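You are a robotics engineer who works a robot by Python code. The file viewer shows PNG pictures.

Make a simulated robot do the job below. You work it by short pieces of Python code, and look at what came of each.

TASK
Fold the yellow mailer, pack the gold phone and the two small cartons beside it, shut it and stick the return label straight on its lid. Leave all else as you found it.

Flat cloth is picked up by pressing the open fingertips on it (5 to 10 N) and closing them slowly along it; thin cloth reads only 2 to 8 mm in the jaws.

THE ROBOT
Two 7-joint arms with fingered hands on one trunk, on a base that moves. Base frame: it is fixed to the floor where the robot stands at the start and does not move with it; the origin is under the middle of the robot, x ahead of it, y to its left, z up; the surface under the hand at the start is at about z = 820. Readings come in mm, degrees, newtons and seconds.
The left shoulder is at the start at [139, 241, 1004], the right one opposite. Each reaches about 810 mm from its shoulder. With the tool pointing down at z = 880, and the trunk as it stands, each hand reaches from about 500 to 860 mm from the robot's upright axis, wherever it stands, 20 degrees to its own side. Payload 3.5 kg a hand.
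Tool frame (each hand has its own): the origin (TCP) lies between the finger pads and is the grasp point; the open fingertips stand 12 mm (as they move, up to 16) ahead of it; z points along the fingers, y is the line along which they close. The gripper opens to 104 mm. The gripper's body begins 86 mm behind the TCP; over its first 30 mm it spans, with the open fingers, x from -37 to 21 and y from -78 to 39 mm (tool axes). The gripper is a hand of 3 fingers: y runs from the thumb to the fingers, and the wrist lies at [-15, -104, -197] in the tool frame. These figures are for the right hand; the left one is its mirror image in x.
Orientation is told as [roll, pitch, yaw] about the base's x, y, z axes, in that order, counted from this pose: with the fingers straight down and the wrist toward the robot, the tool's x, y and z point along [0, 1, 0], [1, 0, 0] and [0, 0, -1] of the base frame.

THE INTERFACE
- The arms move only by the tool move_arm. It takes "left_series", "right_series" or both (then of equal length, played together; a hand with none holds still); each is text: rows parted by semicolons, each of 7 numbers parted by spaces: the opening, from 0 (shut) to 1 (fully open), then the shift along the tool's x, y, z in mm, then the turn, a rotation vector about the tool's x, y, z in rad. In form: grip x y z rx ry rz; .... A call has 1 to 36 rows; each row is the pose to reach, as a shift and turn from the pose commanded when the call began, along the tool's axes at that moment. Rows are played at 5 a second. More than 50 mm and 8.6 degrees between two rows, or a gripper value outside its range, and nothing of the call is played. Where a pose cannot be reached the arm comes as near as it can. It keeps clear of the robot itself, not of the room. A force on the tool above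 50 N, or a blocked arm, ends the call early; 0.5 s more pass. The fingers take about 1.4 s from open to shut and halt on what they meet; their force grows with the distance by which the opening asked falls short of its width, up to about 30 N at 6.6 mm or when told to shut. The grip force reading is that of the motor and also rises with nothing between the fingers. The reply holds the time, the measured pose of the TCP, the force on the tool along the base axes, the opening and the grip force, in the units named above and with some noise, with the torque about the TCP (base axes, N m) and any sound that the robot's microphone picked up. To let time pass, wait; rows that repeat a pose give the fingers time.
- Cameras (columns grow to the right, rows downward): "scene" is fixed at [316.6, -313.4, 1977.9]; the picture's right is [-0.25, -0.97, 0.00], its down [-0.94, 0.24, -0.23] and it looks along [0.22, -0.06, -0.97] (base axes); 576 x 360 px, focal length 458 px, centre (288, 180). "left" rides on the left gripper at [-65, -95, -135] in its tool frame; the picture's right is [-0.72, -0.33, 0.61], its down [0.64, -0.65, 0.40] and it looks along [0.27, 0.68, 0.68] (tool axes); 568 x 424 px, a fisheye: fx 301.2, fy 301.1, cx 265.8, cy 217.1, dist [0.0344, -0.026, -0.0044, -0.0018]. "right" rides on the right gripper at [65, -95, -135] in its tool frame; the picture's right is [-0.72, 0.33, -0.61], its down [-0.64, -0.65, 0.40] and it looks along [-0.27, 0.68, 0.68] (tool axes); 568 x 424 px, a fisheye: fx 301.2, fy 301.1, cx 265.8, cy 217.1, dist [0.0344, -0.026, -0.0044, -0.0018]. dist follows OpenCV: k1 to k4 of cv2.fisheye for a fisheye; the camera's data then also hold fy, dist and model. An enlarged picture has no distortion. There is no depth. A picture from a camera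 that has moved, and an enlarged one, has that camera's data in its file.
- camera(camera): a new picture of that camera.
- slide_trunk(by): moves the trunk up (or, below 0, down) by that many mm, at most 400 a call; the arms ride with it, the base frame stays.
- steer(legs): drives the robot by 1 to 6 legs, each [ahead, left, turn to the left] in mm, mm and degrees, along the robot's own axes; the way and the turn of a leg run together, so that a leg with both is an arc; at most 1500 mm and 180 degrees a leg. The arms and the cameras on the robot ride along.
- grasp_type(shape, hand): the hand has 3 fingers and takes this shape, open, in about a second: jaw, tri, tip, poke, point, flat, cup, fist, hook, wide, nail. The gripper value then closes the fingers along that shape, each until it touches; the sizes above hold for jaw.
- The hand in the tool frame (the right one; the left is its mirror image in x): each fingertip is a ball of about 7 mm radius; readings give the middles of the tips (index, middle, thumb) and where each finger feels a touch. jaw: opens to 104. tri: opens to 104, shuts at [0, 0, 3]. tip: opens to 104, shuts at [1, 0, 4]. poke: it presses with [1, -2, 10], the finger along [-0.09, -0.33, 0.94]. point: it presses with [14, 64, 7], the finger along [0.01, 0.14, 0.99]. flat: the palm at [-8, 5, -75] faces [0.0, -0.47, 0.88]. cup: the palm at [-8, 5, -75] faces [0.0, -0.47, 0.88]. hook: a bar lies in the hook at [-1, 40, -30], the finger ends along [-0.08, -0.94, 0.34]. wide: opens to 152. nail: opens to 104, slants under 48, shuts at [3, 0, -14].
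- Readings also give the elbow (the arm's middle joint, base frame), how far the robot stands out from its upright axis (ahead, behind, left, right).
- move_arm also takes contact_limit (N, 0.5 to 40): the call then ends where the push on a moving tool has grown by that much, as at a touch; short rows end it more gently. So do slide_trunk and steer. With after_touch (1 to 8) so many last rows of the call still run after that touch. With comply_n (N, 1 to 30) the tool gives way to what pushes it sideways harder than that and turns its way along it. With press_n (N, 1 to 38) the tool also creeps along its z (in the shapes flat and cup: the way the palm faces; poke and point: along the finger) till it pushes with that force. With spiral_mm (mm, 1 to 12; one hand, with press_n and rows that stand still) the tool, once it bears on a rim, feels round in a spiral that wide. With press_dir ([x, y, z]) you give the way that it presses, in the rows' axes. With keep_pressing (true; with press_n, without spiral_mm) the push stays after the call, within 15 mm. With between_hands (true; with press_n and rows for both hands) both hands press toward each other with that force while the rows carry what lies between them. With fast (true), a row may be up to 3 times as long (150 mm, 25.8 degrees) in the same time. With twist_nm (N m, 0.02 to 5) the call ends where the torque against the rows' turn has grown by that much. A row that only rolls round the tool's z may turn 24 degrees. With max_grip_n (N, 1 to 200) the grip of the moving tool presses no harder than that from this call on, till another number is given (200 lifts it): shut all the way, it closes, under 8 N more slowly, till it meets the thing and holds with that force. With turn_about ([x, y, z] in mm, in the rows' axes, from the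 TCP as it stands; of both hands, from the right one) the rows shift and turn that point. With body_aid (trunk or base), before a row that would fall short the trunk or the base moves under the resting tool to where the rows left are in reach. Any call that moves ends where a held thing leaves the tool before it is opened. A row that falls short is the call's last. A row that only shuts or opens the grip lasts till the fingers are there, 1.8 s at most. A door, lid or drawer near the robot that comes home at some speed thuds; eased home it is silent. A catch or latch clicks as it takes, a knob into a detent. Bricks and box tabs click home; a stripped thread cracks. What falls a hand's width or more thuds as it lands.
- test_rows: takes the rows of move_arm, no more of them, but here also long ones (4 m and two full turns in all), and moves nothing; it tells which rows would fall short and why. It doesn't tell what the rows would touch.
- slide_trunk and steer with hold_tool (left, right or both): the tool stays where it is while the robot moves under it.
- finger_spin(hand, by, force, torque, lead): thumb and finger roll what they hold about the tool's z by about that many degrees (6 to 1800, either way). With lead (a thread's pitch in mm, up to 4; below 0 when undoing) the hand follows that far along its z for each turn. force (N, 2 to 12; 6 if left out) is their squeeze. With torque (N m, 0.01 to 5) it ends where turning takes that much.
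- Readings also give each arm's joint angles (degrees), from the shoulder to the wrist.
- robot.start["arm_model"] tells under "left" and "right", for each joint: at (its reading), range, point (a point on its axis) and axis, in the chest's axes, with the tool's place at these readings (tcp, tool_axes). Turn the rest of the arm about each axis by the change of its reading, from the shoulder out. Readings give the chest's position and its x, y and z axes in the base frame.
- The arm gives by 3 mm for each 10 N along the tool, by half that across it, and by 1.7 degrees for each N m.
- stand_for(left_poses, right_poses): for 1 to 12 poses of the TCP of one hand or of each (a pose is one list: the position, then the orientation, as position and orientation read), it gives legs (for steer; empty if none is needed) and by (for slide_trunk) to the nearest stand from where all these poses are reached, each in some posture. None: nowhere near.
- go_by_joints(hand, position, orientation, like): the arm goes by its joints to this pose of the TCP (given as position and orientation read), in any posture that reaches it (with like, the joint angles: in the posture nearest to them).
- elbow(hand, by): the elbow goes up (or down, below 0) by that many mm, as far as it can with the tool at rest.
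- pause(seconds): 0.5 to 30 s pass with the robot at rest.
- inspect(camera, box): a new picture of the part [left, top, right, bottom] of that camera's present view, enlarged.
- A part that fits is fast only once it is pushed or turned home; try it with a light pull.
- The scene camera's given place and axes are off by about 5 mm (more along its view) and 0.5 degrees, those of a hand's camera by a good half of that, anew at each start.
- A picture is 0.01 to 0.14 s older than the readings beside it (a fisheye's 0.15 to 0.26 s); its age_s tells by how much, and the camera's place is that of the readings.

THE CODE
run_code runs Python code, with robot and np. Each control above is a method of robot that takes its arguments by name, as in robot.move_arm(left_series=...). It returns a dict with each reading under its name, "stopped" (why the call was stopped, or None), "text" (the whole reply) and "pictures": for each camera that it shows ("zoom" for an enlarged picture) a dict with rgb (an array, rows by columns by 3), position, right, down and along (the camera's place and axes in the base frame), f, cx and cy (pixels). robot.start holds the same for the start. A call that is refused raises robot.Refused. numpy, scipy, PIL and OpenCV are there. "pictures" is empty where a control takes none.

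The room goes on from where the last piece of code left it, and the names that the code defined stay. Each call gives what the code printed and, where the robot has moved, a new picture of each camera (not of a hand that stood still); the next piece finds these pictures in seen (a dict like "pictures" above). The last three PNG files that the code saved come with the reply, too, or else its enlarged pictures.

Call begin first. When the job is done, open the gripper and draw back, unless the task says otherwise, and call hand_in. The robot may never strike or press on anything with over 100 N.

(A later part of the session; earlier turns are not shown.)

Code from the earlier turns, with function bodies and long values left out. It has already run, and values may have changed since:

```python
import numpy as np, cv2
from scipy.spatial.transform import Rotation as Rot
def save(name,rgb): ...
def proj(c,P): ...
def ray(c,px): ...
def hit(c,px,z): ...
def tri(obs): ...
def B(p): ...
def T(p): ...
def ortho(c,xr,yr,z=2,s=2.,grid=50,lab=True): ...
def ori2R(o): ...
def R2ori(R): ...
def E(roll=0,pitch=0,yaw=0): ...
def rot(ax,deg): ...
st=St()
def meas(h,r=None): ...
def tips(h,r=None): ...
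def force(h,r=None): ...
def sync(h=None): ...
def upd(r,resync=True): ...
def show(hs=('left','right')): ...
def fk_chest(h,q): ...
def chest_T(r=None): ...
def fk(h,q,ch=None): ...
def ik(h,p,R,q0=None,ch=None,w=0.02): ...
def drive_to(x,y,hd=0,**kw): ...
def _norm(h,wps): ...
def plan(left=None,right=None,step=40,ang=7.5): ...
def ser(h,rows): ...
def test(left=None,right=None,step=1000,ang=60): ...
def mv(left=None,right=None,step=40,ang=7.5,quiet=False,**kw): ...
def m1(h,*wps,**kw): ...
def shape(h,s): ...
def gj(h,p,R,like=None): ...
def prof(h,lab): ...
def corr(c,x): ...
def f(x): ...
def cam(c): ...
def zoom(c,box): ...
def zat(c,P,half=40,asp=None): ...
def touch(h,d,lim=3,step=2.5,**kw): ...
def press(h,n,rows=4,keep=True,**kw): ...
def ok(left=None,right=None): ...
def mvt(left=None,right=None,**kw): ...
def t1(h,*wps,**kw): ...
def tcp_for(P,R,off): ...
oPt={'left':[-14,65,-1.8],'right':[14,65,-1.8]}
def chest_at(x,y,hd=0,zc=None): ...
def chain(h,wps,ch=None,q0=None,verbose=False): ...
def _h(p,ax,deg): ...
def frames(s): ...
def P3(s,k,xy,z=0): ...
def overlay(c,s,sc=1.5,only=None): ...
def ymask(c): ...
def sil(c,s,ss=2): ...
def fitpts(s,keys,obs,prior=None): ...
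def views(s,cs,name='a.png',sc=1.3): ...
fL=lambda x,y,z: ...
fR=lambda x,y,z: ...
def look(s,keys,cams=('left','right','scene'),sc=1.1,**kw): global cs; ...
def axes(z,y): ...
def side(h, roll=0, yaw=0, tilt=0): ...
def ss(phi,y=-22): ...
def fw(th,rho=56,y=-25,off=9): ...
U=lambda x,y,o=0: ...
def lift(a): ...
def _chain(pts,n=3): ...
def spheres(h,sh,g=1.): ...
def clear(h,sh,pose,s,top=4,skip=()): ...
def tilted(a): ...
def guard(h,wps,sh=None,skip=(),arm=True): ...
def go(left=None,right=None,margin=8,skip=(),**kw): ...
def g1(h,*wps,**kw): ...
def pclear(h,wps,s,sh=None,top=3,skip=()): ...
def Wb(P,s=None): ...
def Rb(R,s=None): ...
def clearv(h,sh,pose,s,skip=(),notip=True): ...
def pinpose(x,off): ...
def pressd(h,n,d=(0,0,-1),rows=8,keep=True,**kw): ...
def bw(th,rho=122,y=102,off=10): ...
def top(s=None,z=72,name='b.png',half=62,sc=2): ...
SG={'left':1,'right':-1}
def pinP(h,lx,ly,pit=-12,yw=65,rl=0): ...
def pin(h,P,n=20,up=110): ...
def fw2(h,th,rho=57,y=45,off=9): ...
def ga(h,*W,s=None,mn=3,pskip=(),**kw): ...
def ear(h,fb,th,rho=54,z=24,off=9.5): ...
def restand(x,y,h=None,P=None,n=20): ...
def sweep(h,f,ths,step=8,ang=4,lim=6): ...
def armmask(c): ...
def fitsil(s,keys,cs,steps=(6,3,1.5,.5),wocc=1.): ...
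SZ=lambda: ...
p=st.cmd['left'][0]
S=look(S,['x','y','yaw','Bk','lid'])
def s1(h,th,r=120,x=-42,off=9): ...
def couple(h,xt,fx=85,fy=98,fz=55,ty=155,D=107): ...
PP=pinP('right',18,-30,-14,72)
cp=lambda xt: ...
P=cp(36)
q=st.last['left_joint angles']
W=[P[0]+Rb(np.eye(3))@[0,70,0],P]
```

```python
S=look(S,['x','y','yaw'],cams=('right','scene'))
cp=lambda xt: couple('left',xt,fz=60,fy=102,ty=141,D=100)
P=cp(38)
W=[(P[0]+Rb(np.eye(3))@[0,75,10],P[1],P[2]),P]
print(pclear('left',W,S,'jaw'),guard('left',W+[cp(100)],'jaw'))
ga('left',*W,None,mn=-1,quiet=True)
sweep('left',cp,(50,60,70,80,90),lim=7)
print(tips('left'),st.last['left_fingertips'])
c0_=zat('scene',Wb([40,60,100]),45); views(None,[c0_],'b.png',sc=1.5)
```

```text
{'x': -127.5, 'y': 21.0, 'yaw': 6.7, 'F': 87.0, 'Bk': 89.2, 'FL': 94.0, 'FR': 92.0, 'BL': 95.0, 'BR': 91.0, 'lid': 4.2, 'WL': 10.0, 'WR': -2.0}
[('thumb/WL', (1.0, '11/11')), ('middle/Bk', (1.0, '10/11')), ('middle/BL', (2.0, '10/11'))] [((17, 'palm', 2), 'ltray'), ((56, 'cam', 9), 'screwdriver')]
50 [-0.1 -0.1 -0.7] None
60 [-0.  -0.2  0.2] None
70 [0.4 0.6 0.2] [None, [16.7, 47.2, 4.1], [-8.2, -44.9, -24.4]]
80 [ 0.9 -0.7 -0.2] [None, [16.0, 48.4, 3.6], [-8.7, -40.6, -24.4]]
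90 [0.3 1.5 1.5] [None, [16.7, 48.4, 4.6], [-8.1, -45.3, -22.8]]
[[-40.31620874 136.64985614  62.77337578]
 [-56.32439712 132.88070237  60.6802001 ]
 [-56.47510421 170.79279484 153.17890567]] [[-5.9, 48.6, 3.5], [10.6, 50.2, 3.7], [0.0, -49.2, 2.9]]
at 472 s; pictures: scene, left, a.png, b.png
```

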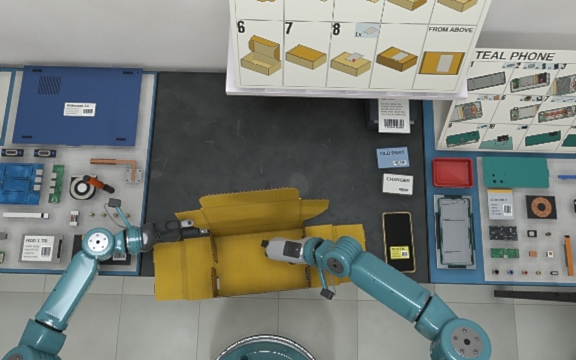

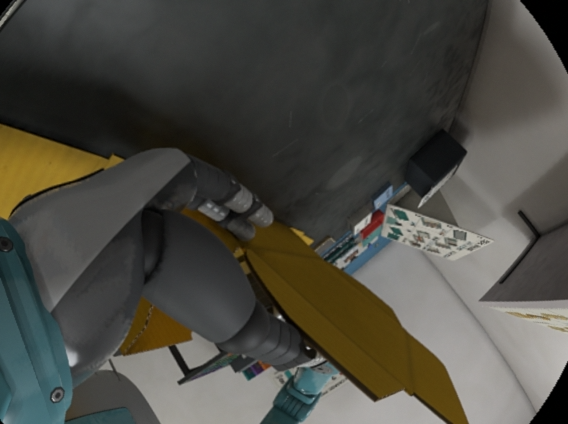

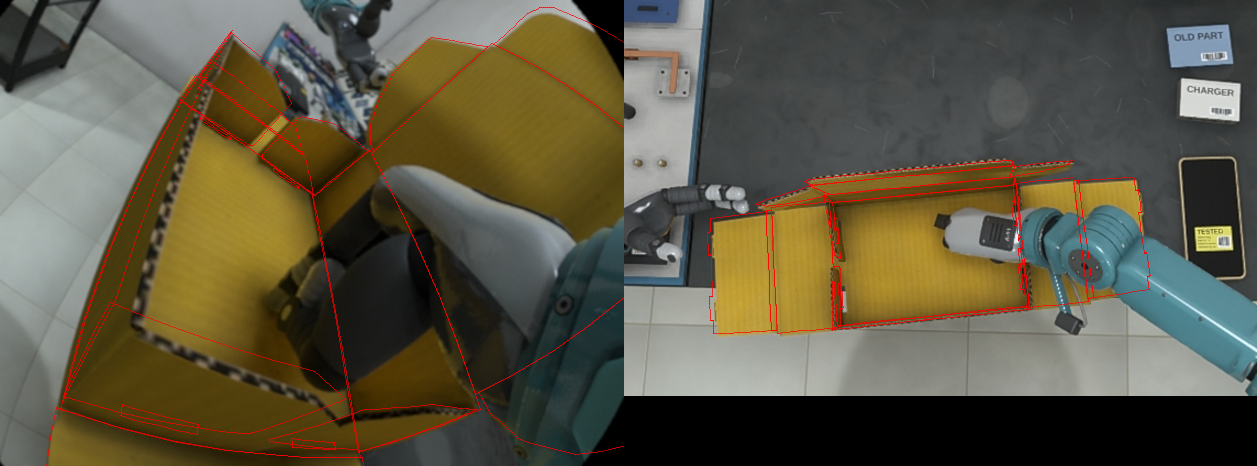

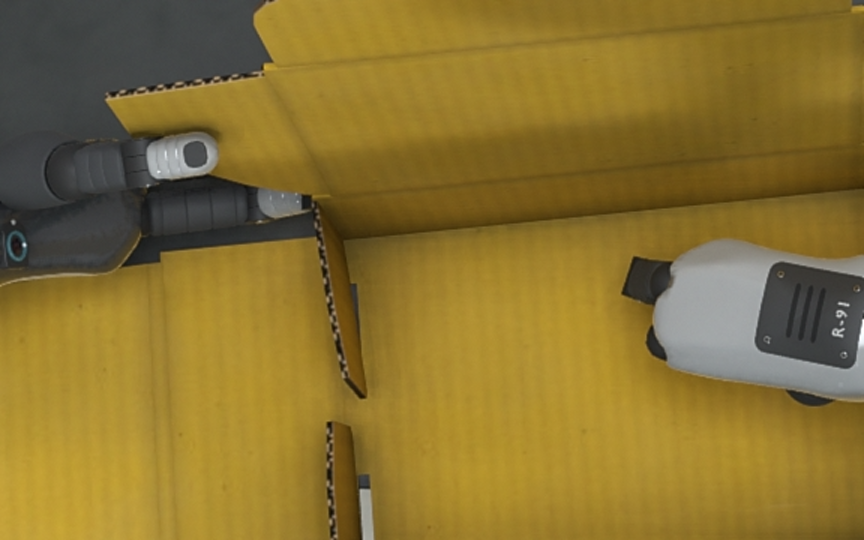

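```python
sweep('left',cp,(98,104),lim=7)
m1('left',cp(85),cp(65),cp(50),step=10,ang=4,quiet=True)
p=st.cmd['left'][0]
g1('left',p+Rb(np.eye(3))@[0,75,15],p+[-40,100,70],([-190,290,200],side('left',20,25,20)),quiet=True)
S=look({**S,'lid':-10,'WL':0},['x','y','yaw','Bk','lid','WL','WR'])
```

```text
98 [ 1.9 -0.3 -0.1] [None, [15.6, 50.3, 2.6], [-9.1, -46.0, -20.8]]
104 [ 1.7 -0.5 -0.6] [None, [15.8, 51.1, 1.8], [-4.5, -47.0, 4.4]]
{'x': -129.5, 'y': 15.5, 'yaw': 7.2, 'F': 87.0, 'Bk': 89.2, 'FL': 94.0, 'FR': 92.0, 'BL': 95.0, 'BR': 91.0, 'lid': -7.0, 'WL': -8.2, 'WR': -8.0}
at 480 s; pictures: scene, right, left, a.png
```

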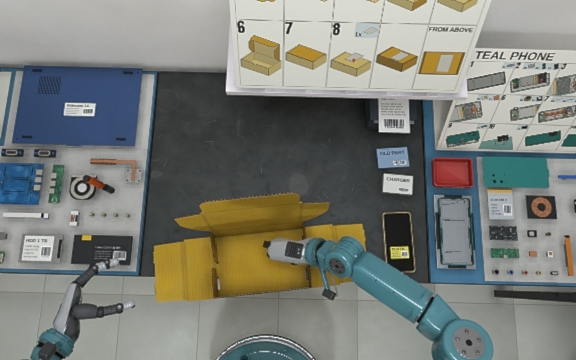

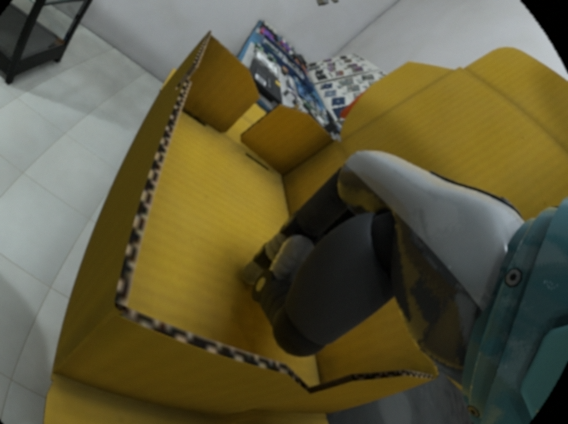

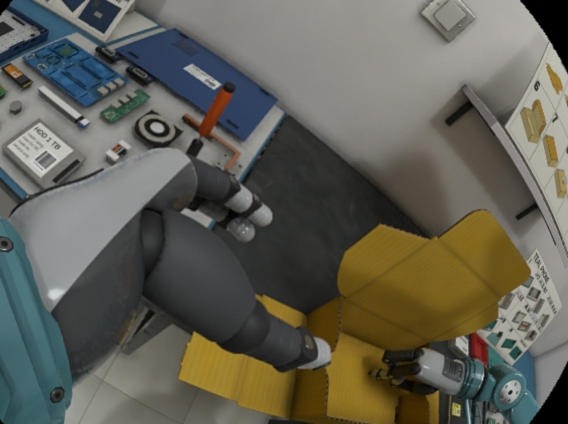

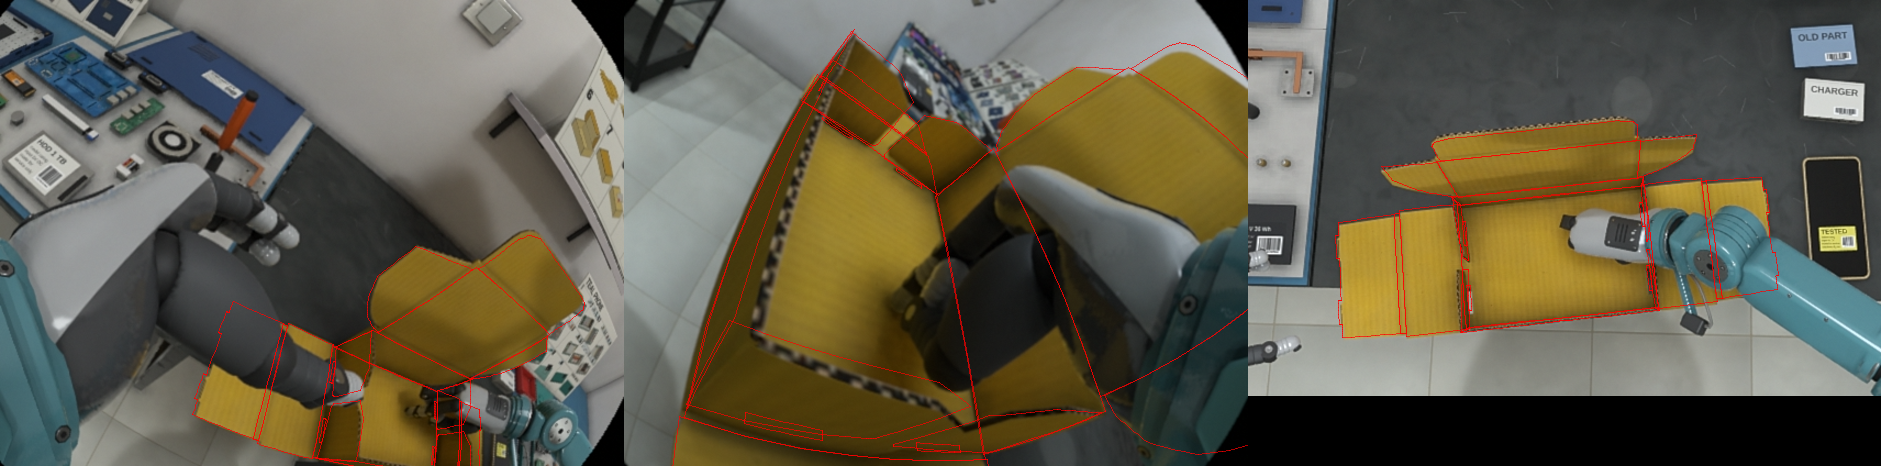

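```python
S.update(BL=99,F=86)
restand(-690,20,'right',PP,22)
shape('left','point')
S=look(S,['x','y','yaw'],cams=('scene',))
P=s1('left',-10)
W=[(P[0]+[-40,60,130],s1('left',50)[1]),(P[0]+[-50,30,0],P[1]),P[0]+[-40,0,0],P]
ga('left',*W,None,quiet=True,mn=2); print(tips('left')[0])
sweep('left',lambda t:s1('left',t),(0,15,30,45,60,75,88),lim=6)
S2=look({**S,'SL':82,'IL':15},['x','y','yaw','SL','IL'])
```

```text
!! off right 7.2 0.8
right p [-110.1  -16.3   20.7] ori [  0.1 -14.   78.9] F [-0.1  0.3 -0.3] open 0.0 gf 0.0 poke q [ 78  37 -90  92 104 -33 -41] elb [-292. -380.  258.]
robot at [-690.   22.    0.] 0.3 None
right p [-110.3  -14.4   11.7] ori [ -0.  -14.9  78.8] F [-3.1 -0.2 20.5] open 0.0 gf 0.0 poke q [ 75  25 -81  64 116 -44 -62] elb [-348. -317.  234.]
  >> None ['right_touch: [[5.7, 2.0, 8.9], -, -]']
{'x': -131.0, 'y': 15.5, 'yaw': 7.2, 'F': 86.0, 'Bk': 89.2, 'FL': 94.0, 'FR': 92.0, 'BL': 99.0, 'BR': 91.0, 'lid': -7.0, 'WL': -8.2, 'WR': -8.0}
left hand would fall short: row 2, 3, 4, 5, 6 (row 2: joint 1 at its end (1 is at the shoulder); short by 16.0 mm and 8.0 degrees; another posture of the arm reaches the last pose; with body_aid the robot looks for a place from which the rows are in reach)
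Traceback (most recent call last):
  File "code76", line 8, in <module>
    ga('left',*W,None,quiet=True,mn=2); print(tips('left')[0])
    ~~^^^^^^^^^^^^^^^^^^^^^^^^^^^^^^^^
  File "code62", line 12, in ga
    return g1(h,*W,**kw)
  File "code18", line 10, in mvt
    if not ok(left,right): raise Exception('not in reach')
                           ^^^^^^^^^^^^^^^^^^^^^^^^^^^^^^^
Exception: not in reach
at 488 s; pictures: scene, left, a.png
```

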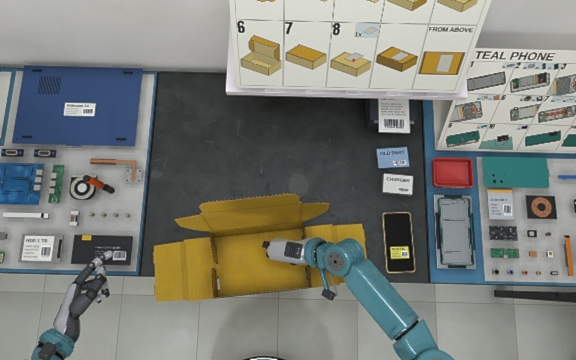

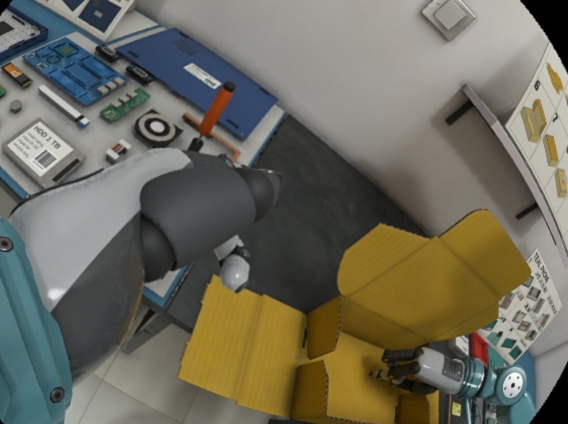

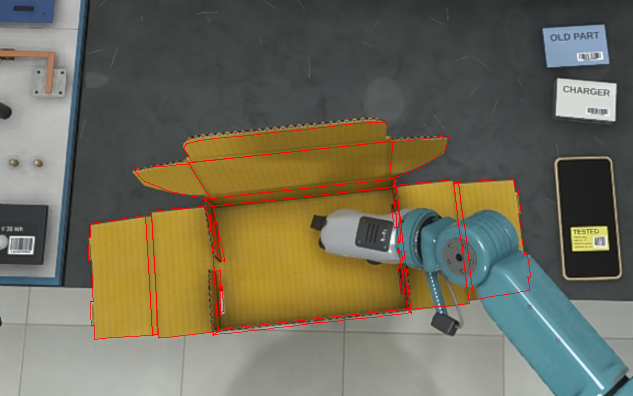

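```python
show('left')
W=[([-190,270,150],E(0,0,-35)),(P[0]+[-45,40,70],s1('left',95)[1]),(P[0]+[-45,20,0],P[1]),P[0]+[-35,0,0],P]
print(pclear('left',W,S)); print(ok(left=W+[s1('left',t) for t in (0,30,60,90)]))
chain('left',W+[s1('left',t) for t in (0,30,60,90)],verbose=True);
```

```text
left p [-191.4  289.2  199.8] ori [-68.7  18.8  32.4] F [-0.3  0.2 -0.5] open 0.0 gf 0.1 point q [-13 116  -6 130 151  18  43] elb [-539.  536.  460.]
  >> None ['right_touch: [[5.1, 3.2, 9.9], -, -]']
[('index/IL', (0.0, '28/37')), ('thumb/IL', (35.0, '27/37')), ('middle/IL', (37.0, '27/37'))]
left hand would fall short: row 3, 4, 5, 6, 7, 8, 9 (row 3: joint 1 at its end (1 is at the shoulder); short by 8.0 mm and 2.0 degrees; another posture of the arm reaches the last pose; with body_aid the robot looks for a place from which the rows are in reach)
False
[-33 129  26 116  96 -23  18] 0.0 0.0 [[-464.0, 489.0, 481.0], [-267.0, 342.0, 347.0]]
[-66 127   0 110  92  58 -12] 7.8 1.9 [[-431.0, 502.0, 370.0], [-402.0, 446.0, 97.0]]
[-66 121   0 122 110  69 -27] 109.8 29.5 [[-458.0, 521.0, 363.0], [-452.0, 416.0, 103.0]]
[-66 131   0 123 118  73 -26] 111.8 31.0 [[-416.0, 489.0, 374.0], [-431.0, 394.0, 112.0]]
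[-66 144   0 120 130  77 -21] 108.9 31.1 [[-373.0, 442.0, 386.0], [-396.0, 373.0, 115.0]]
[-66 142   0 121 128  79 -22] 97.5 28.4 [[-379.0, 449.0, 384.0], [-402.0, 376.0, 115.0]]
[-66 142   0 123 125  85 -23] 55.0 16.7 [[-377.0, 446.0, 385.0], [-409.0, 368.0, 118.0]]
[-66 147   1 124 122  85 -23] 9.1 2.8 [[-363.0, 426.0, 388.0], [-402.0, 349.0, 122.0]]
[-59 134  17 126 122  50 -32] 0.0 0.0 [[-406.0, 474.0, 407.0], [-361.0, 322.0, 176.0]]
at 488 s; pictures: scene
```

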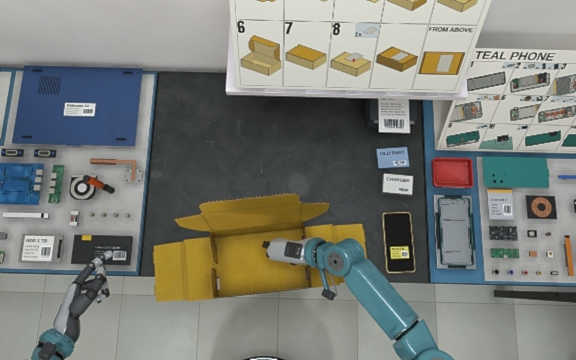

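```python
st.last=robot.elbow(hand='left',by=-220); sync('left'); show('left')
W=[([-200,290,160],E(0,-15,-35)),(P[0]+[-55,40,110],s1('left',95)[1]),(P[0]+[-60,20,0],P[1]),P[0]+[-35,0,0],P]
print(pclear('left',W,S)); print(ok(left=W+[s1('left',t) for t in (0,30,60,90)]))
```

```text
left p [-191.2  290.3  200.6] ori [-68.7  18.8  32.4] F [ 0.1 -0.5 -0.8] open 0.0 gf 0.0 point q [-12 112  -5 130 162  17  30] elb [-545.  540.  442.]
  >> None ['right_touch: [[5.4, 4.2, 9.9], -, -]']
[('index/IL', (12.0, '38/38')), ('middle/IL', (38.0, '38/38')), ('index/TL', (40.0, '38/38'))]
left hand would fall short: row 4, 5, 6, 7, 8, 9 (row 4: joint 1 at its end (1 is at the shoulder); short by 98.0 mm and 42.0 degrees; another posture of the arm reaches the last pose; with body_aid the robot looks for a place from which the rows are in reach)
False
at 489 s; pictures: scene
```

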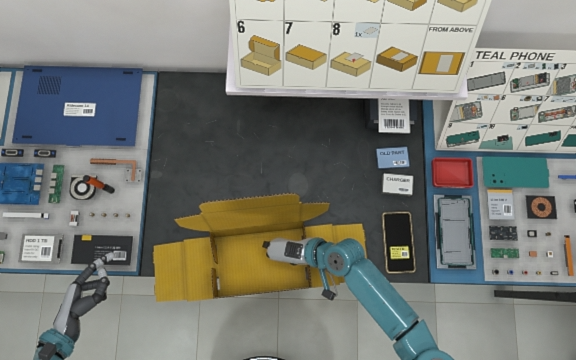

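```python
ga('left',([-215,300,210],E(0,-10,-35)))
qn=[75,55,-75,115,55,-50,40]
tp=np.array([-225,300,210.]); q,e1,e2=ik('left',tp,E(0,-10,-35),qn); print(q,e1,e2,fk('left',q)[2][3])
gj('left',tp,E(0,-10,-35),like=q)
W=[(P[0]+[-55,40,110],s1('left',95)[1]),(P[0]+[-60,20,0],P[1]),P[0]+[-35,0,0],P]
print(pclear('left',W,S)); print(ok(left=W+[s1('left',t) for t in (0,30,60,90)]))
```

```text
left p [-215.9  299.1  208.7] ori [  0.  -10.4 -34.9] F [-0.9  0.4 -0.1] open 0.0 gf 0.0 point q [ -7 124   5 124 114 -15  -2] elb [-538.  511.  509.]
  >> None ['right_touch: [[5.6, 4.3, 10.3], -, -]']
[ 82.4335679   82.50710137 -64.86477027 125.84179209  86.19068391
 -51.9253049    9.95163916] 0.0012555732899946297 0.0002451773866009693 [-549.60412751  557.28251029  343.52868014]
left p [-225.2  299.9  210.3] ori [ -0.1 -10.  -35. ] F [ 0.8 -0.6 -0.6] open 0.0 gf 0.1 point q [ 73  82 -55 126  85 -53  10] elb [-547.  556.  334.]
  >> None ['right_touch: [[5.2, 4.3, 9.5], -, -]']
[('index/IL', (12.0, '28/28')), ('middle/IL', (38.0, '28/28')), ('index/TL', (40.0, '28/28'))]
True
at 495 s; pictures: scene, left
```

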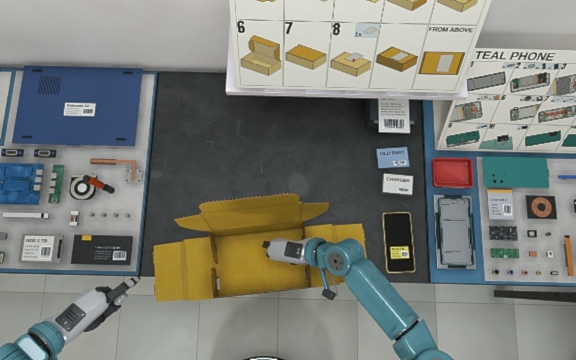

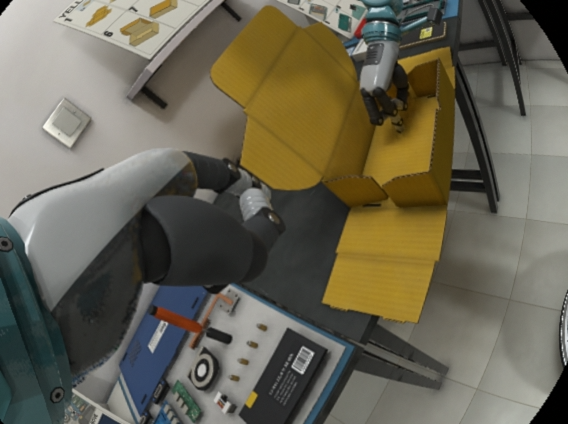

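```python
ga('left',*W,None,quiet=True,mn=2); print(tips('left')[0])
sweep('left',lambda t:s1('left',t),(0,15,30,45,60,75,88),lim=6)
S2=look({**S,'SL':82,'IL':15},['x','y','yaw','SL','IL'])
```

```text
[-202.06183258  243.1823032   -32.90275051]
0 [0.1 0.8 0.5] None
15 [ 0.5 -0.7 -0.4] [[-15.7, 62.4, -37.2], None, None]
30 [ 0.3  0.5 -1.3] [[-17.7, 65.5, -17.1], None, None]
45 [ 0.3  1.2 -1. ] [[-18.3, 69.5, -3.7], None, None]
60 [ 0.7  0.8 -0.8] [[-18.3, 67.7, 5.4], None, None]
75 [-0.1  1.6 -0.4] [[-18.5, 66.7, 4.9], None, None]
88 [ 0.5  0.9 -0.2] [[-19.1, 69.2, 5.1], None, None]
{'x': -131.0, 'y': 13.5, 'yaw': 7.7, 'F': 86.0, 'Bk': 89.2, 'FL': 94.0, 'FR': 92.0, 'BL': 99.0, 'BR': 91.0, 'SL': 80.5, 'IL': 29.2, 'lid': -7.0, 'WL': -8.2, 'WR': -8.0}
at 510 s; pictures: scene, right, left, a.png
```

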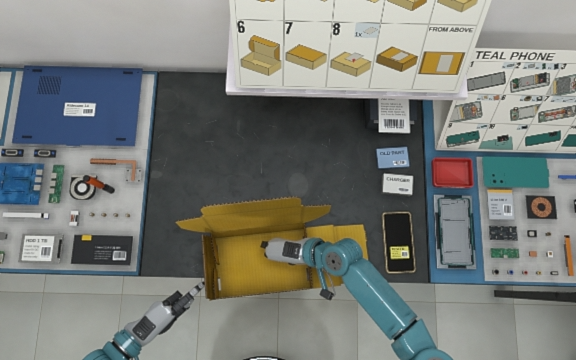

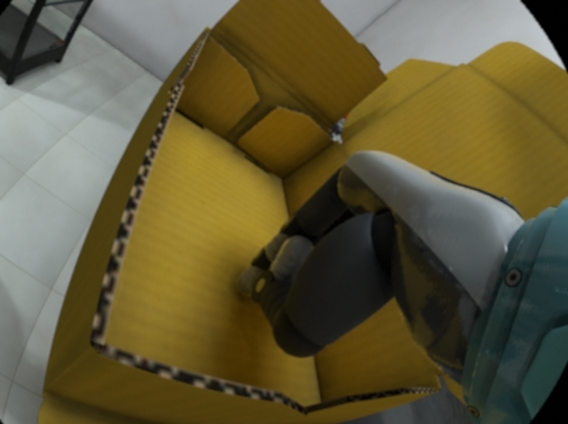

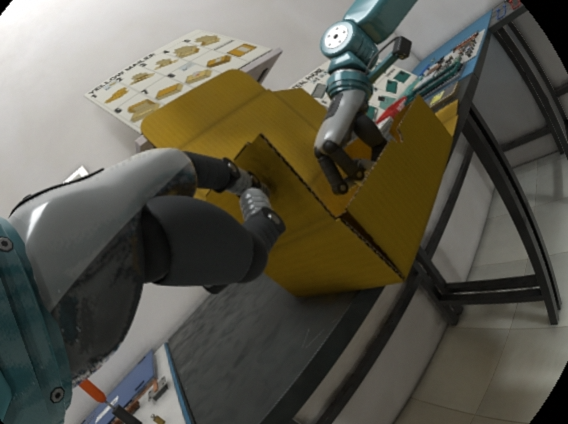

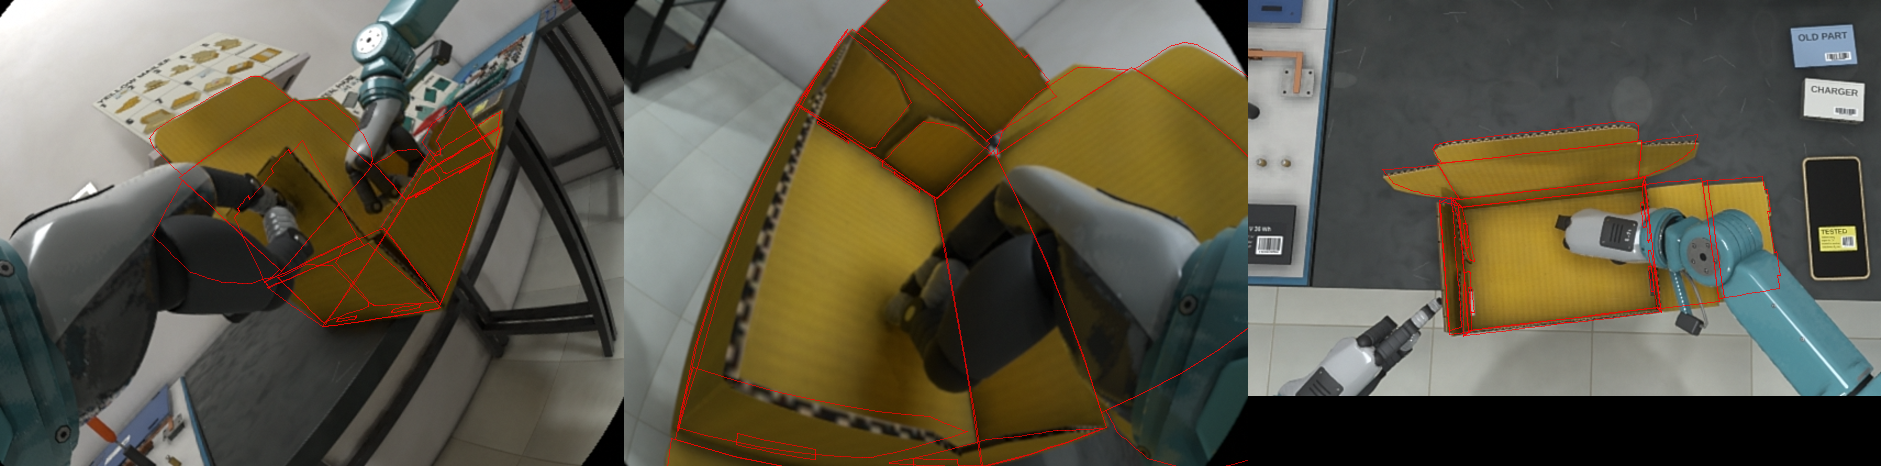

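```python
S.update(x=-131.5,y=14,yaw=7.6)
def inner(h,phi,sl=90,r=47,x=0,off=9):
    g=SG[h]; k='L' if g>0 else 'R'
    return P3({**S,'S'+k:sl,'I'+k:phi},'I'+k,(x,g*(195+r)),-off)
def s1b(h,phi):
    R=Rb(E(0,np.interp(phi,[20,100],[-35,-8]),-SG[h]*np.interp(phi,[20,100],[50,68])))
    return (tcp_for(inner(h,phi,88,x=np.interp(phi,[20,100],[-42,-20])),R,oPt[h]),R)
for ph in (30,60,90,105): print(ph,clear('left','point',s1b('left',ph),{**S,'SL':88,'IL':ph},4))
print(ok(left=[s1b('left',t) for t in (30,60,105)]))
sweep('left',lambda t:s1b('left',t),(25,45,65,85,105),lim=7)
c0_=cam('right')
m1('left',s1b('left',80),s1b('left',60),(s1b('left',60)[0]+[0,55,25]),step=10,ang=5,quiet=True)
p=st.cmd['left'][0]; g1('left',p+[0,30,30],quiet=True)
S2=look({**S,'SL':60,'IL':60},['x','y','yaw','SL','IL']); views({**S,'SL':85,'IL':108},[c0_],'b.png')
```

```text
30 index/IL:0 thumb/IL:28 index/TL:40 thumb/TL:43
60 index/IL:0 thumb/IL:26 thumb/TL:34 middle/IL:36
90 index/IL:0 thumb/IL:18 middle/IL:21 middle/TL:21
105 index/IL:0 middle/IL:11 middle/TL:11 thumb/IL:11
True
25 [-1.7  1.6  0. ] [[-18.0, 67.9, 5.9], None, None]
45 [-1.9  1.8  0.1] [[-18.1, 68.1, 4.8], None, None]
65 [-0.2  1.6  1.1] [[-19.9, 69.0, 5.2], None, None]
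85 [-1.2 -0.9  2.6] [[-16.7, 65.2, 5.1], None, None]
105 [-1.4  0.2  2.7] [[-12.6, 60.3, 5.9], None, None]
{'x': -130.0, 'y': 15.0, 'yaw': 7.1, 'F': 86.0, 'Bk': 89.2, 'FL': 94.0, 'FR': 92.0, 'BL': 99.0, 'BR': 91.0, 'SL': 69.8, 'IL': 57.8, 'lid': -7.0, 'WL': -8.2, 'WR': -8.0}
at 520 s; pictures: scene, left, a.png, b.png
```

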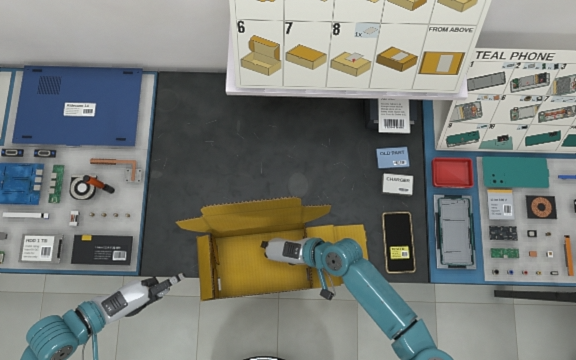

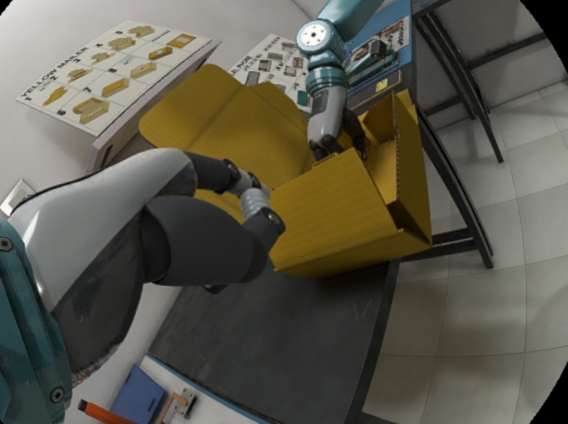

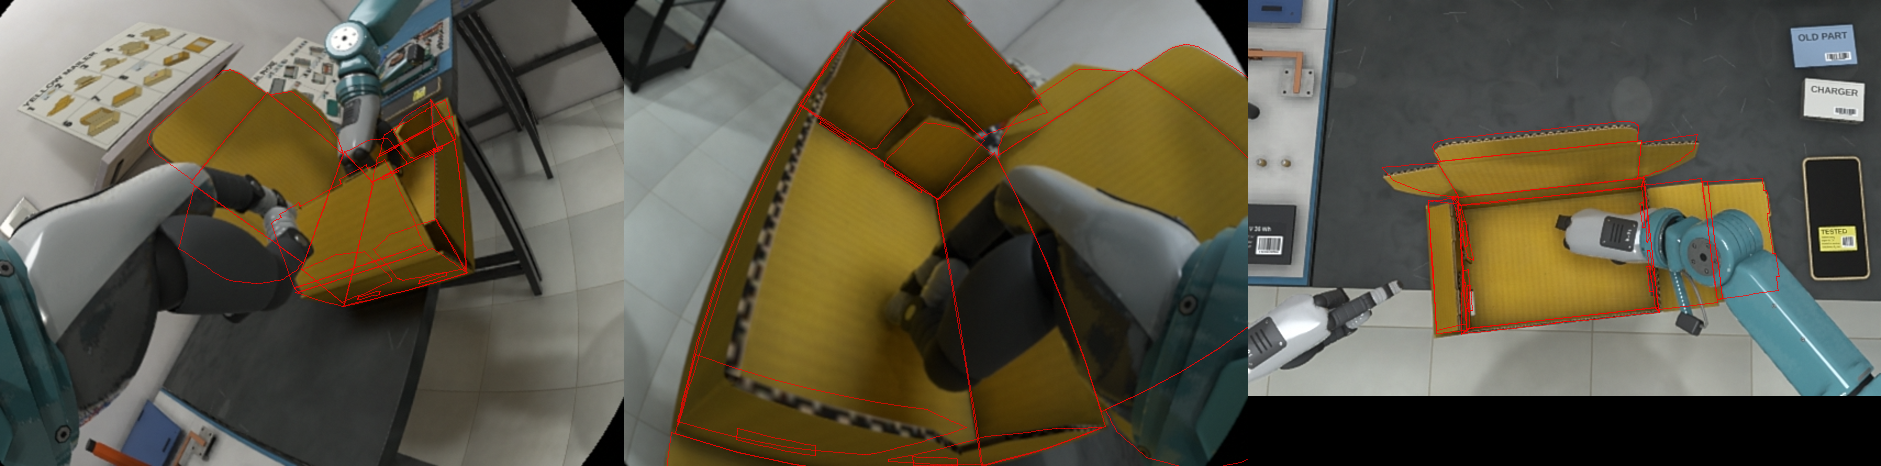

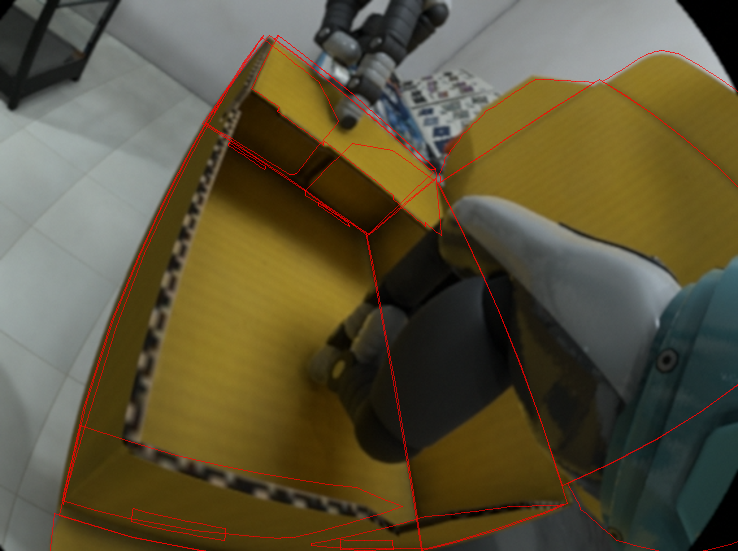

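```python
def jawpose(h,Fp,Tp,x=0):
    g=SG[h]; Fp=np.array([x,g*Fp[0],Fp[1]]); Tp=np.array([x,g*Tp[0],Tp[1]]); v=Fp-Tp; D=np.linalg.norm(v); y=v/D
    z=np.cross([g,0,0],y); z=z if z[2]<0 else -z
    R=axes(z,y); return (Wb((Fp+Tp)/2-3*R[:,2]),Rb(R),float(np.clip((D-15)/104,0,1)))
def inl(phi,sl,r=50,off=9):
    P=P3({'SL':sl,'IL':phi},'IL',(0,195+r),-off); return P[1:]
def s2(h,phi,x=0):
    sl=np.interp(phi,[58,90],[70,90]); Fp=inl(phi,sl,np.interp(phi,[58,135,180],[50,50,47]))
    Tp=np.array([np.interp(phi,[40,58,90,110,180],[240,210,135,126,125]),np.interp(phi,[40,58,90,110,135,180],[92,82,58,50,42,29])])
    return jawpose(h,Fp,Tp,x)
for ph in (45,58,75,90,110,135,160,180):
    P=s2('left',ph); print(ph,round(P[2],2),R2ori(P[1]).round(),clear('left','jaw',P,{**S,'SL':np.interp(ph,[58,90],[70,90]),'IL':max(58,ph)},6))
PP=pinP('right',18,-42,-8,72); print(clear('right','poke',PP,S,4,skip=('floor',)))
```

```text
45 0.91 [  0. -19. -82.] middle/IL:11 index/IL:12 middle/TL:42 index/TL:42 middle/SL:48 index/SL:48
58 0.83 [  0. -22. -82.] middle/IL:-1 index/IL:1 index/TL:42 middle/TL:42 index/SL:47 middle/SL:47
75 0.77 [  0. -24. -82.] middle/IL:-1 index/IL:-0 thumb/SL:33 thumb/TL:33 thumb/IL:38 middle/BL:40
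90 0.61 [  0. -22. -82.] middle/IL:-1 index/IL:-1 thumb/SL:9 thumb/TL:14 thumb/FL:19 thumb/IL:20
110 0.5 [ -0. -16. -82.] middle/IL:-1 index/IL:-1 thumb/SL:0 thumb/TL:7 thumb/FL:11 thumb/IL:13
135 0.4 [  0.  -5. -82.] index/IL:-1 middle/IL:-1 thumb/SL:0 thumb/TL:5 thumb/FL:10 thumb/IL:10
160 0.24 [  0.   4. -82.] index/IL:-1 middle/IL:-1 thumb/SL:-0 thumb/TL:4 middle/BL:8 thumb/FL:10
180 0.09 [  0.   6. -82.] middle/BL:-8 index/FL:-3 index/IL:-1 middle/IL:-1 thumb/SL:-0 index/BL:4
index/table:4 thumb/FR:15 thumb/BR:18 middle/Bk:25
at 520 s; pictures: none, as the robot has not moved
```

```python
m1('right',st.cmd['right'][0]+[0,0,22],None,quiet=True)
drive_to(-620,20,hold_tool='both')
m1('right',(PP[0]+[0,0,16],PP[1]),PP[0]+[0,0,6],quiet=True); pressd('right',14)
shape('left','jaw')
S2=look({**S,'SL':70,'IL':58},['x','y','yaw','SL','IL'],cams=('left','scene')); S.update(x=S2['x'],y=S2['y'],yaw=S2['yaw'])
P=s2('left',45)
ga('left',(P[0]+[0,30,30],P[1],P[2]),P,s=S2,quiet=True)
sweep('left',lambda t:s2('left',t),(58,75,90,110,135),lim=8)
views({**S,'SL':90,'IL':135},[cam('left'),cam('right'),zat('scene',Wb([0,60,60]),45)],'b.png',sc=1.1)
```

```text
!! off right 8.1 0.9
right p [-109.5  -14.8   19.7] ori [  0.  -14.   78.9] F [ 0.6 -0.3  0.2] open 0.0 gf 0.0 poke q [ 76  26 -82  67 115 -44 -59] elb [-348. -325.  246.]
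robot at [-616.   21.    0.] 0.4 None
right p [-106.3  -24.2   12.5] ori [-0.2 -8.4 79.7] F [-1.1  0.2 13.6] open 0.0 gf 0.1 poke q [ 80  34 -92  88 102 -38 -40] elb [-289. -363.  261.]
  >> None ['right_touch: [[5.0, 1.1, 9.7], -, -]']
{'x': -136.0, 'y': 13.5, 'yaw': 7.4, 'F': 86.0, 'Bk': 89.2, 'FL': 94.0, 'FR': 92.0, 'BL': 99.0, 'BR': 91.0, 'SL': 69.2, 'IL': 51.2, 'lid': -7.0, 'WL': -8.2, 'WR': -8.0}
58 [-0.4 -0.3  0.2] None
75 [ 0.8 -0.4  0.5] [None, [8.5, 47.2, 12.3], None]
90 [0.2 0.7 1.3] [None, [9.0, 37.6, 11.5], None]
110 [0.4 1.1 1.8] [None, [11.6, 32.4, 12.1], None]
135 [ 0.7 -0.6  3.3] [None, [11.2, 30.3, 11.5], None]
at 538 s; pictures: scene, right, left, a.png, b.png
```

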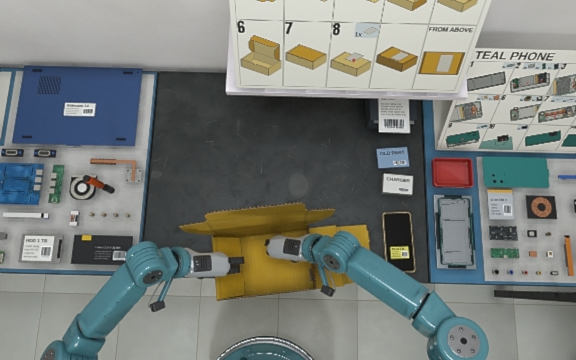

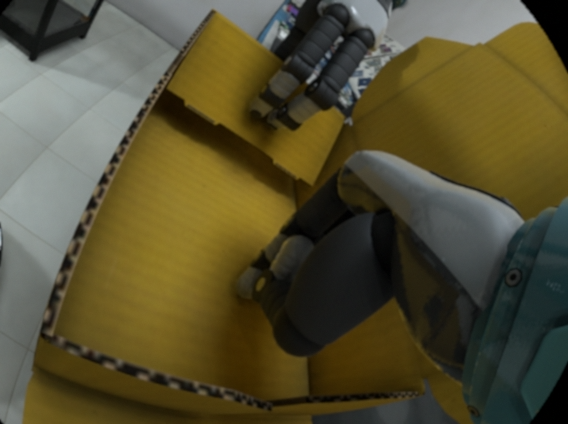

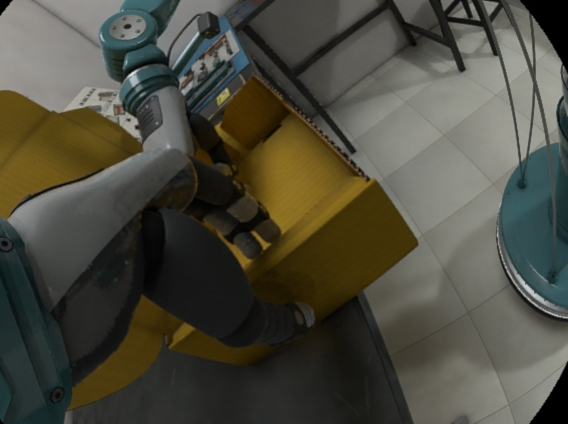

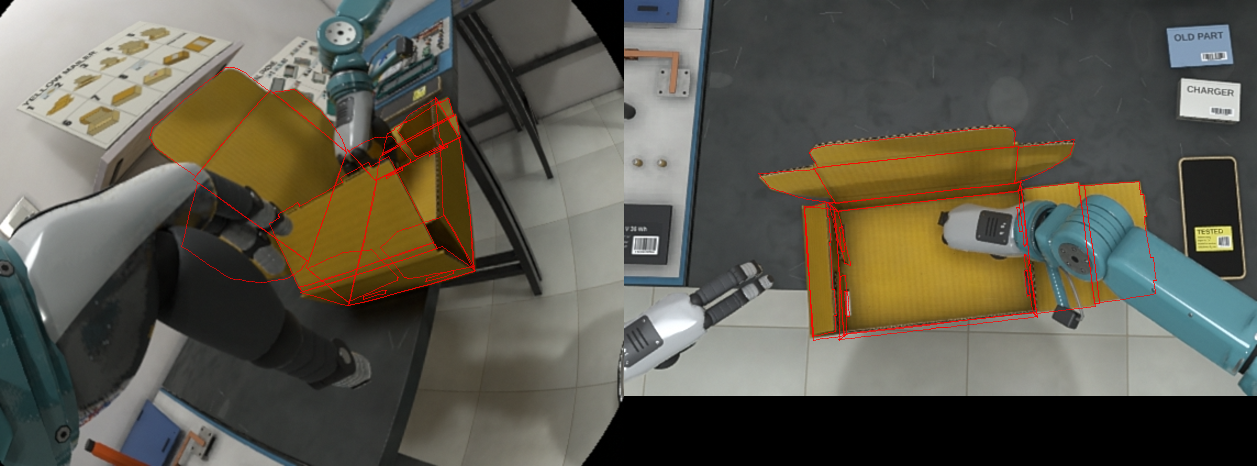

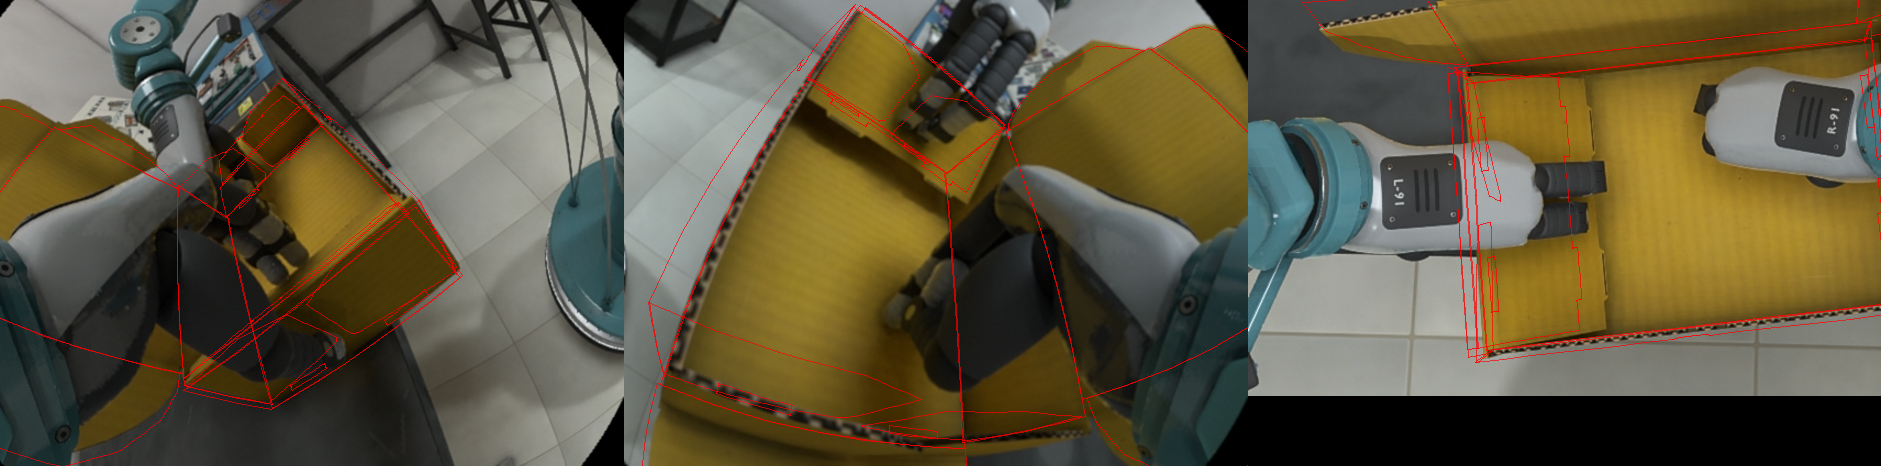

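```python
S.update(x=-134,y=8.5,yaw=7.2)
for ph in (140,150,160,170,180):
    m1('left',s2('left',ph),None,step=6,ang=3,quiet=True,max_grip_n=25); r=st.last
    print(ph,force('left').round(1),r['left_opening'],r['left_finger_force'],r.get('left_touch'),[l for l in r['text'].split('\n') if 'sound' in l or 'heard' in l or 'click' in l])
    if np.linalg.norm(force('left'))>12: break
views({**S,'SL':90,'IL':180},[cam('left'),cam('right'),zat('scene',Wb([0,60,60]),45)],'b.png',sc=1.1)
```

```text
140 [-0.3 -1.3  1.6] 45.9 5.3 [None, [9.7, 29.4, 10.9], None] []
150 [-0.6 -1.5  2.8] 46.1 4.9 [[-6.0, 26.8, 8.4], [10.2, 29.2, 10.4], None] []
160 [ 0.9 -2.   0. ] 33.3 5.2 [[-6.7, 19.8, 6.4], [11.2, 20.1, 6.9], [-1.3, -13.3, 2.8]] []
170 [-0.3 -4.   0.7] 26.1 12.3 [[-5.8, 16.1, 4.8], [10.8, 15.4, 7.6], [-0.1, -10.3, 1.0]] []
180 [ 1.3 -5.5  6. ] 23.5 20.3 [[-5.8, 15.6, 5.4], [12.4, 15.8, 8.1], [0.2, -8.6, 1.2]] []
at 543 s; pictures: scene, left, b.png
```

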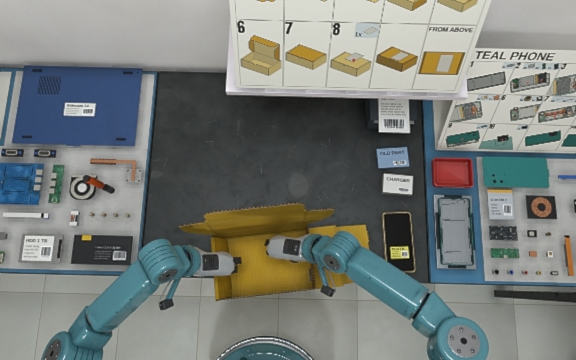

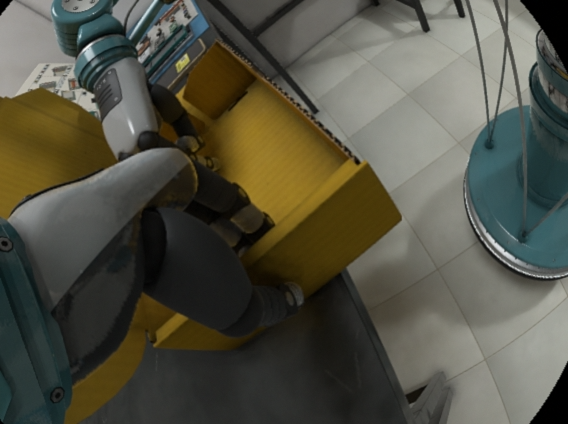

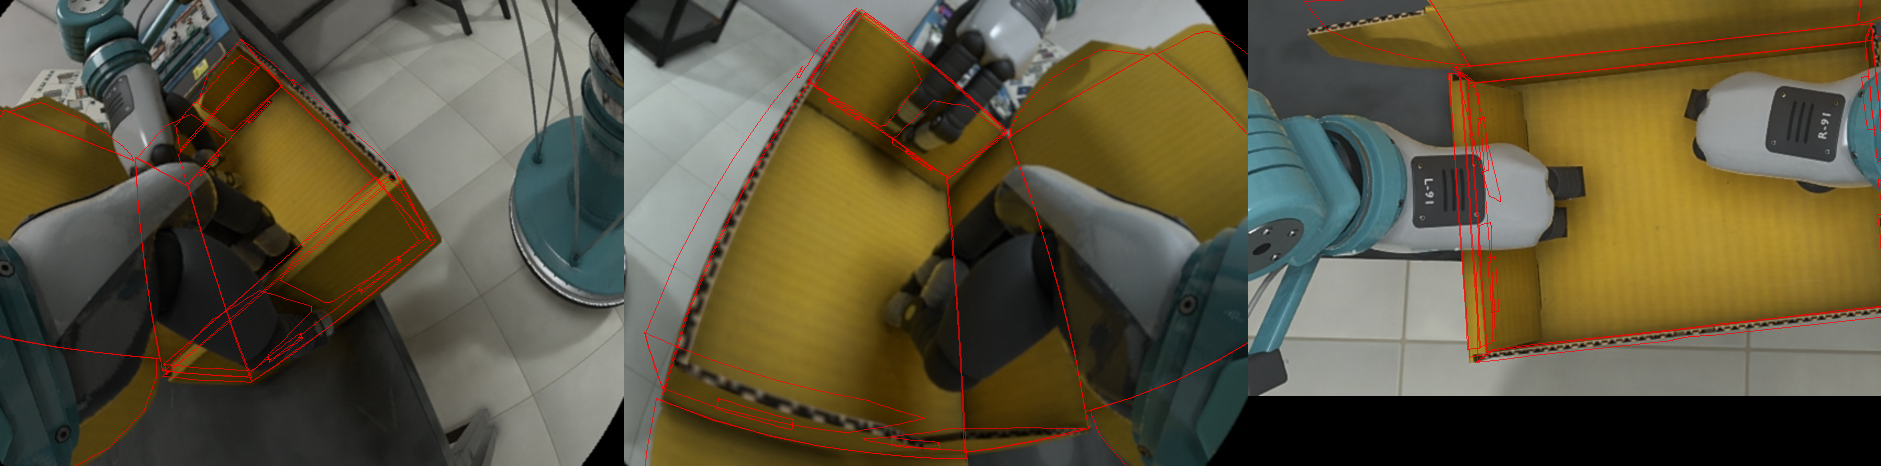

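```python
print(st.last['text'])
a=zat('right',Wb([-20,100,20]),55); b=zat('scene',Wb([-10,100,30]),22); c=zat('left',Wb([-60,112,50]),70)
views(None,[a,c],'a.png',sc=1.5); views(None,[b],'b.png',sc=2)
```

```text
time_s: 543.2
left_position: [384.2, -167.0, 854.6]
left_orientation: [0.3, 5.2, -98.3]
left_contact_force: [-0.2, -5.6, 6.0]
left_ft_torque: [-0.15, 0.0, -0.01]
left_opening: 23.5
left_finger_force: 20.3
left_shape: jaw
left_fingertips: [[-4.8, 19.2, 2.7], [10.4, 19.9, 3.5], [0.3, -13.5, 1.8]]
left_touch: [[-5.8, 15.6, 5.4], [12.4, 15.8, 8.1], [0.2, -8.6, 1.2]]
left_joint angles: [51.7, 28.6, -45.4, 100.5, 68.5, -83.3, -33.0]
left_elbow: [272.6, 144.7, 979.3]
right_position: [389.6, -315.3, 830.1]
right_orientation: [-0.2, -8.1, 64.3]
right_contact_force: [-0.5, -1.5, 13.5]
right_still pressing with: 14
right_ft_torque: [-0.03, 0.17, -0.02]
right_opening: 0.0
right_finger_force: 0.0
right_shape: poke
right_fingertips: [[3.9, -8.9, -3.1], [-9.5, -3.1, -47.5], [6.6, -3.0, -41.5]]
right_touch: [[7.3, -9.1, 5.9], -, -]
right_joint angles: [79.4, 33.9, -91.6, 87.4, 101.8, -37.7, -40.0]
right_elbow: [126.4, -593.9, 1080.1]
left joints allow a turn about the tool's z of: [150.0, -100.0]
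trunk travel left (down, up): [-267.0, 487.0]
robot x, y, heading: [-90.2, -136.2, -14.9]
stands out: [559.0, 240.0, 442.0, 451.0]
chest position: [-39.0, -151.5, 1172.1]
chest axes: [[0.9541, -0.2569, -0.1538], [0.2601, 0.9656, 0.0005], [0.1484, -0.0405, 0.9881]]
at 543 s; pictures: a.png, b.png
```

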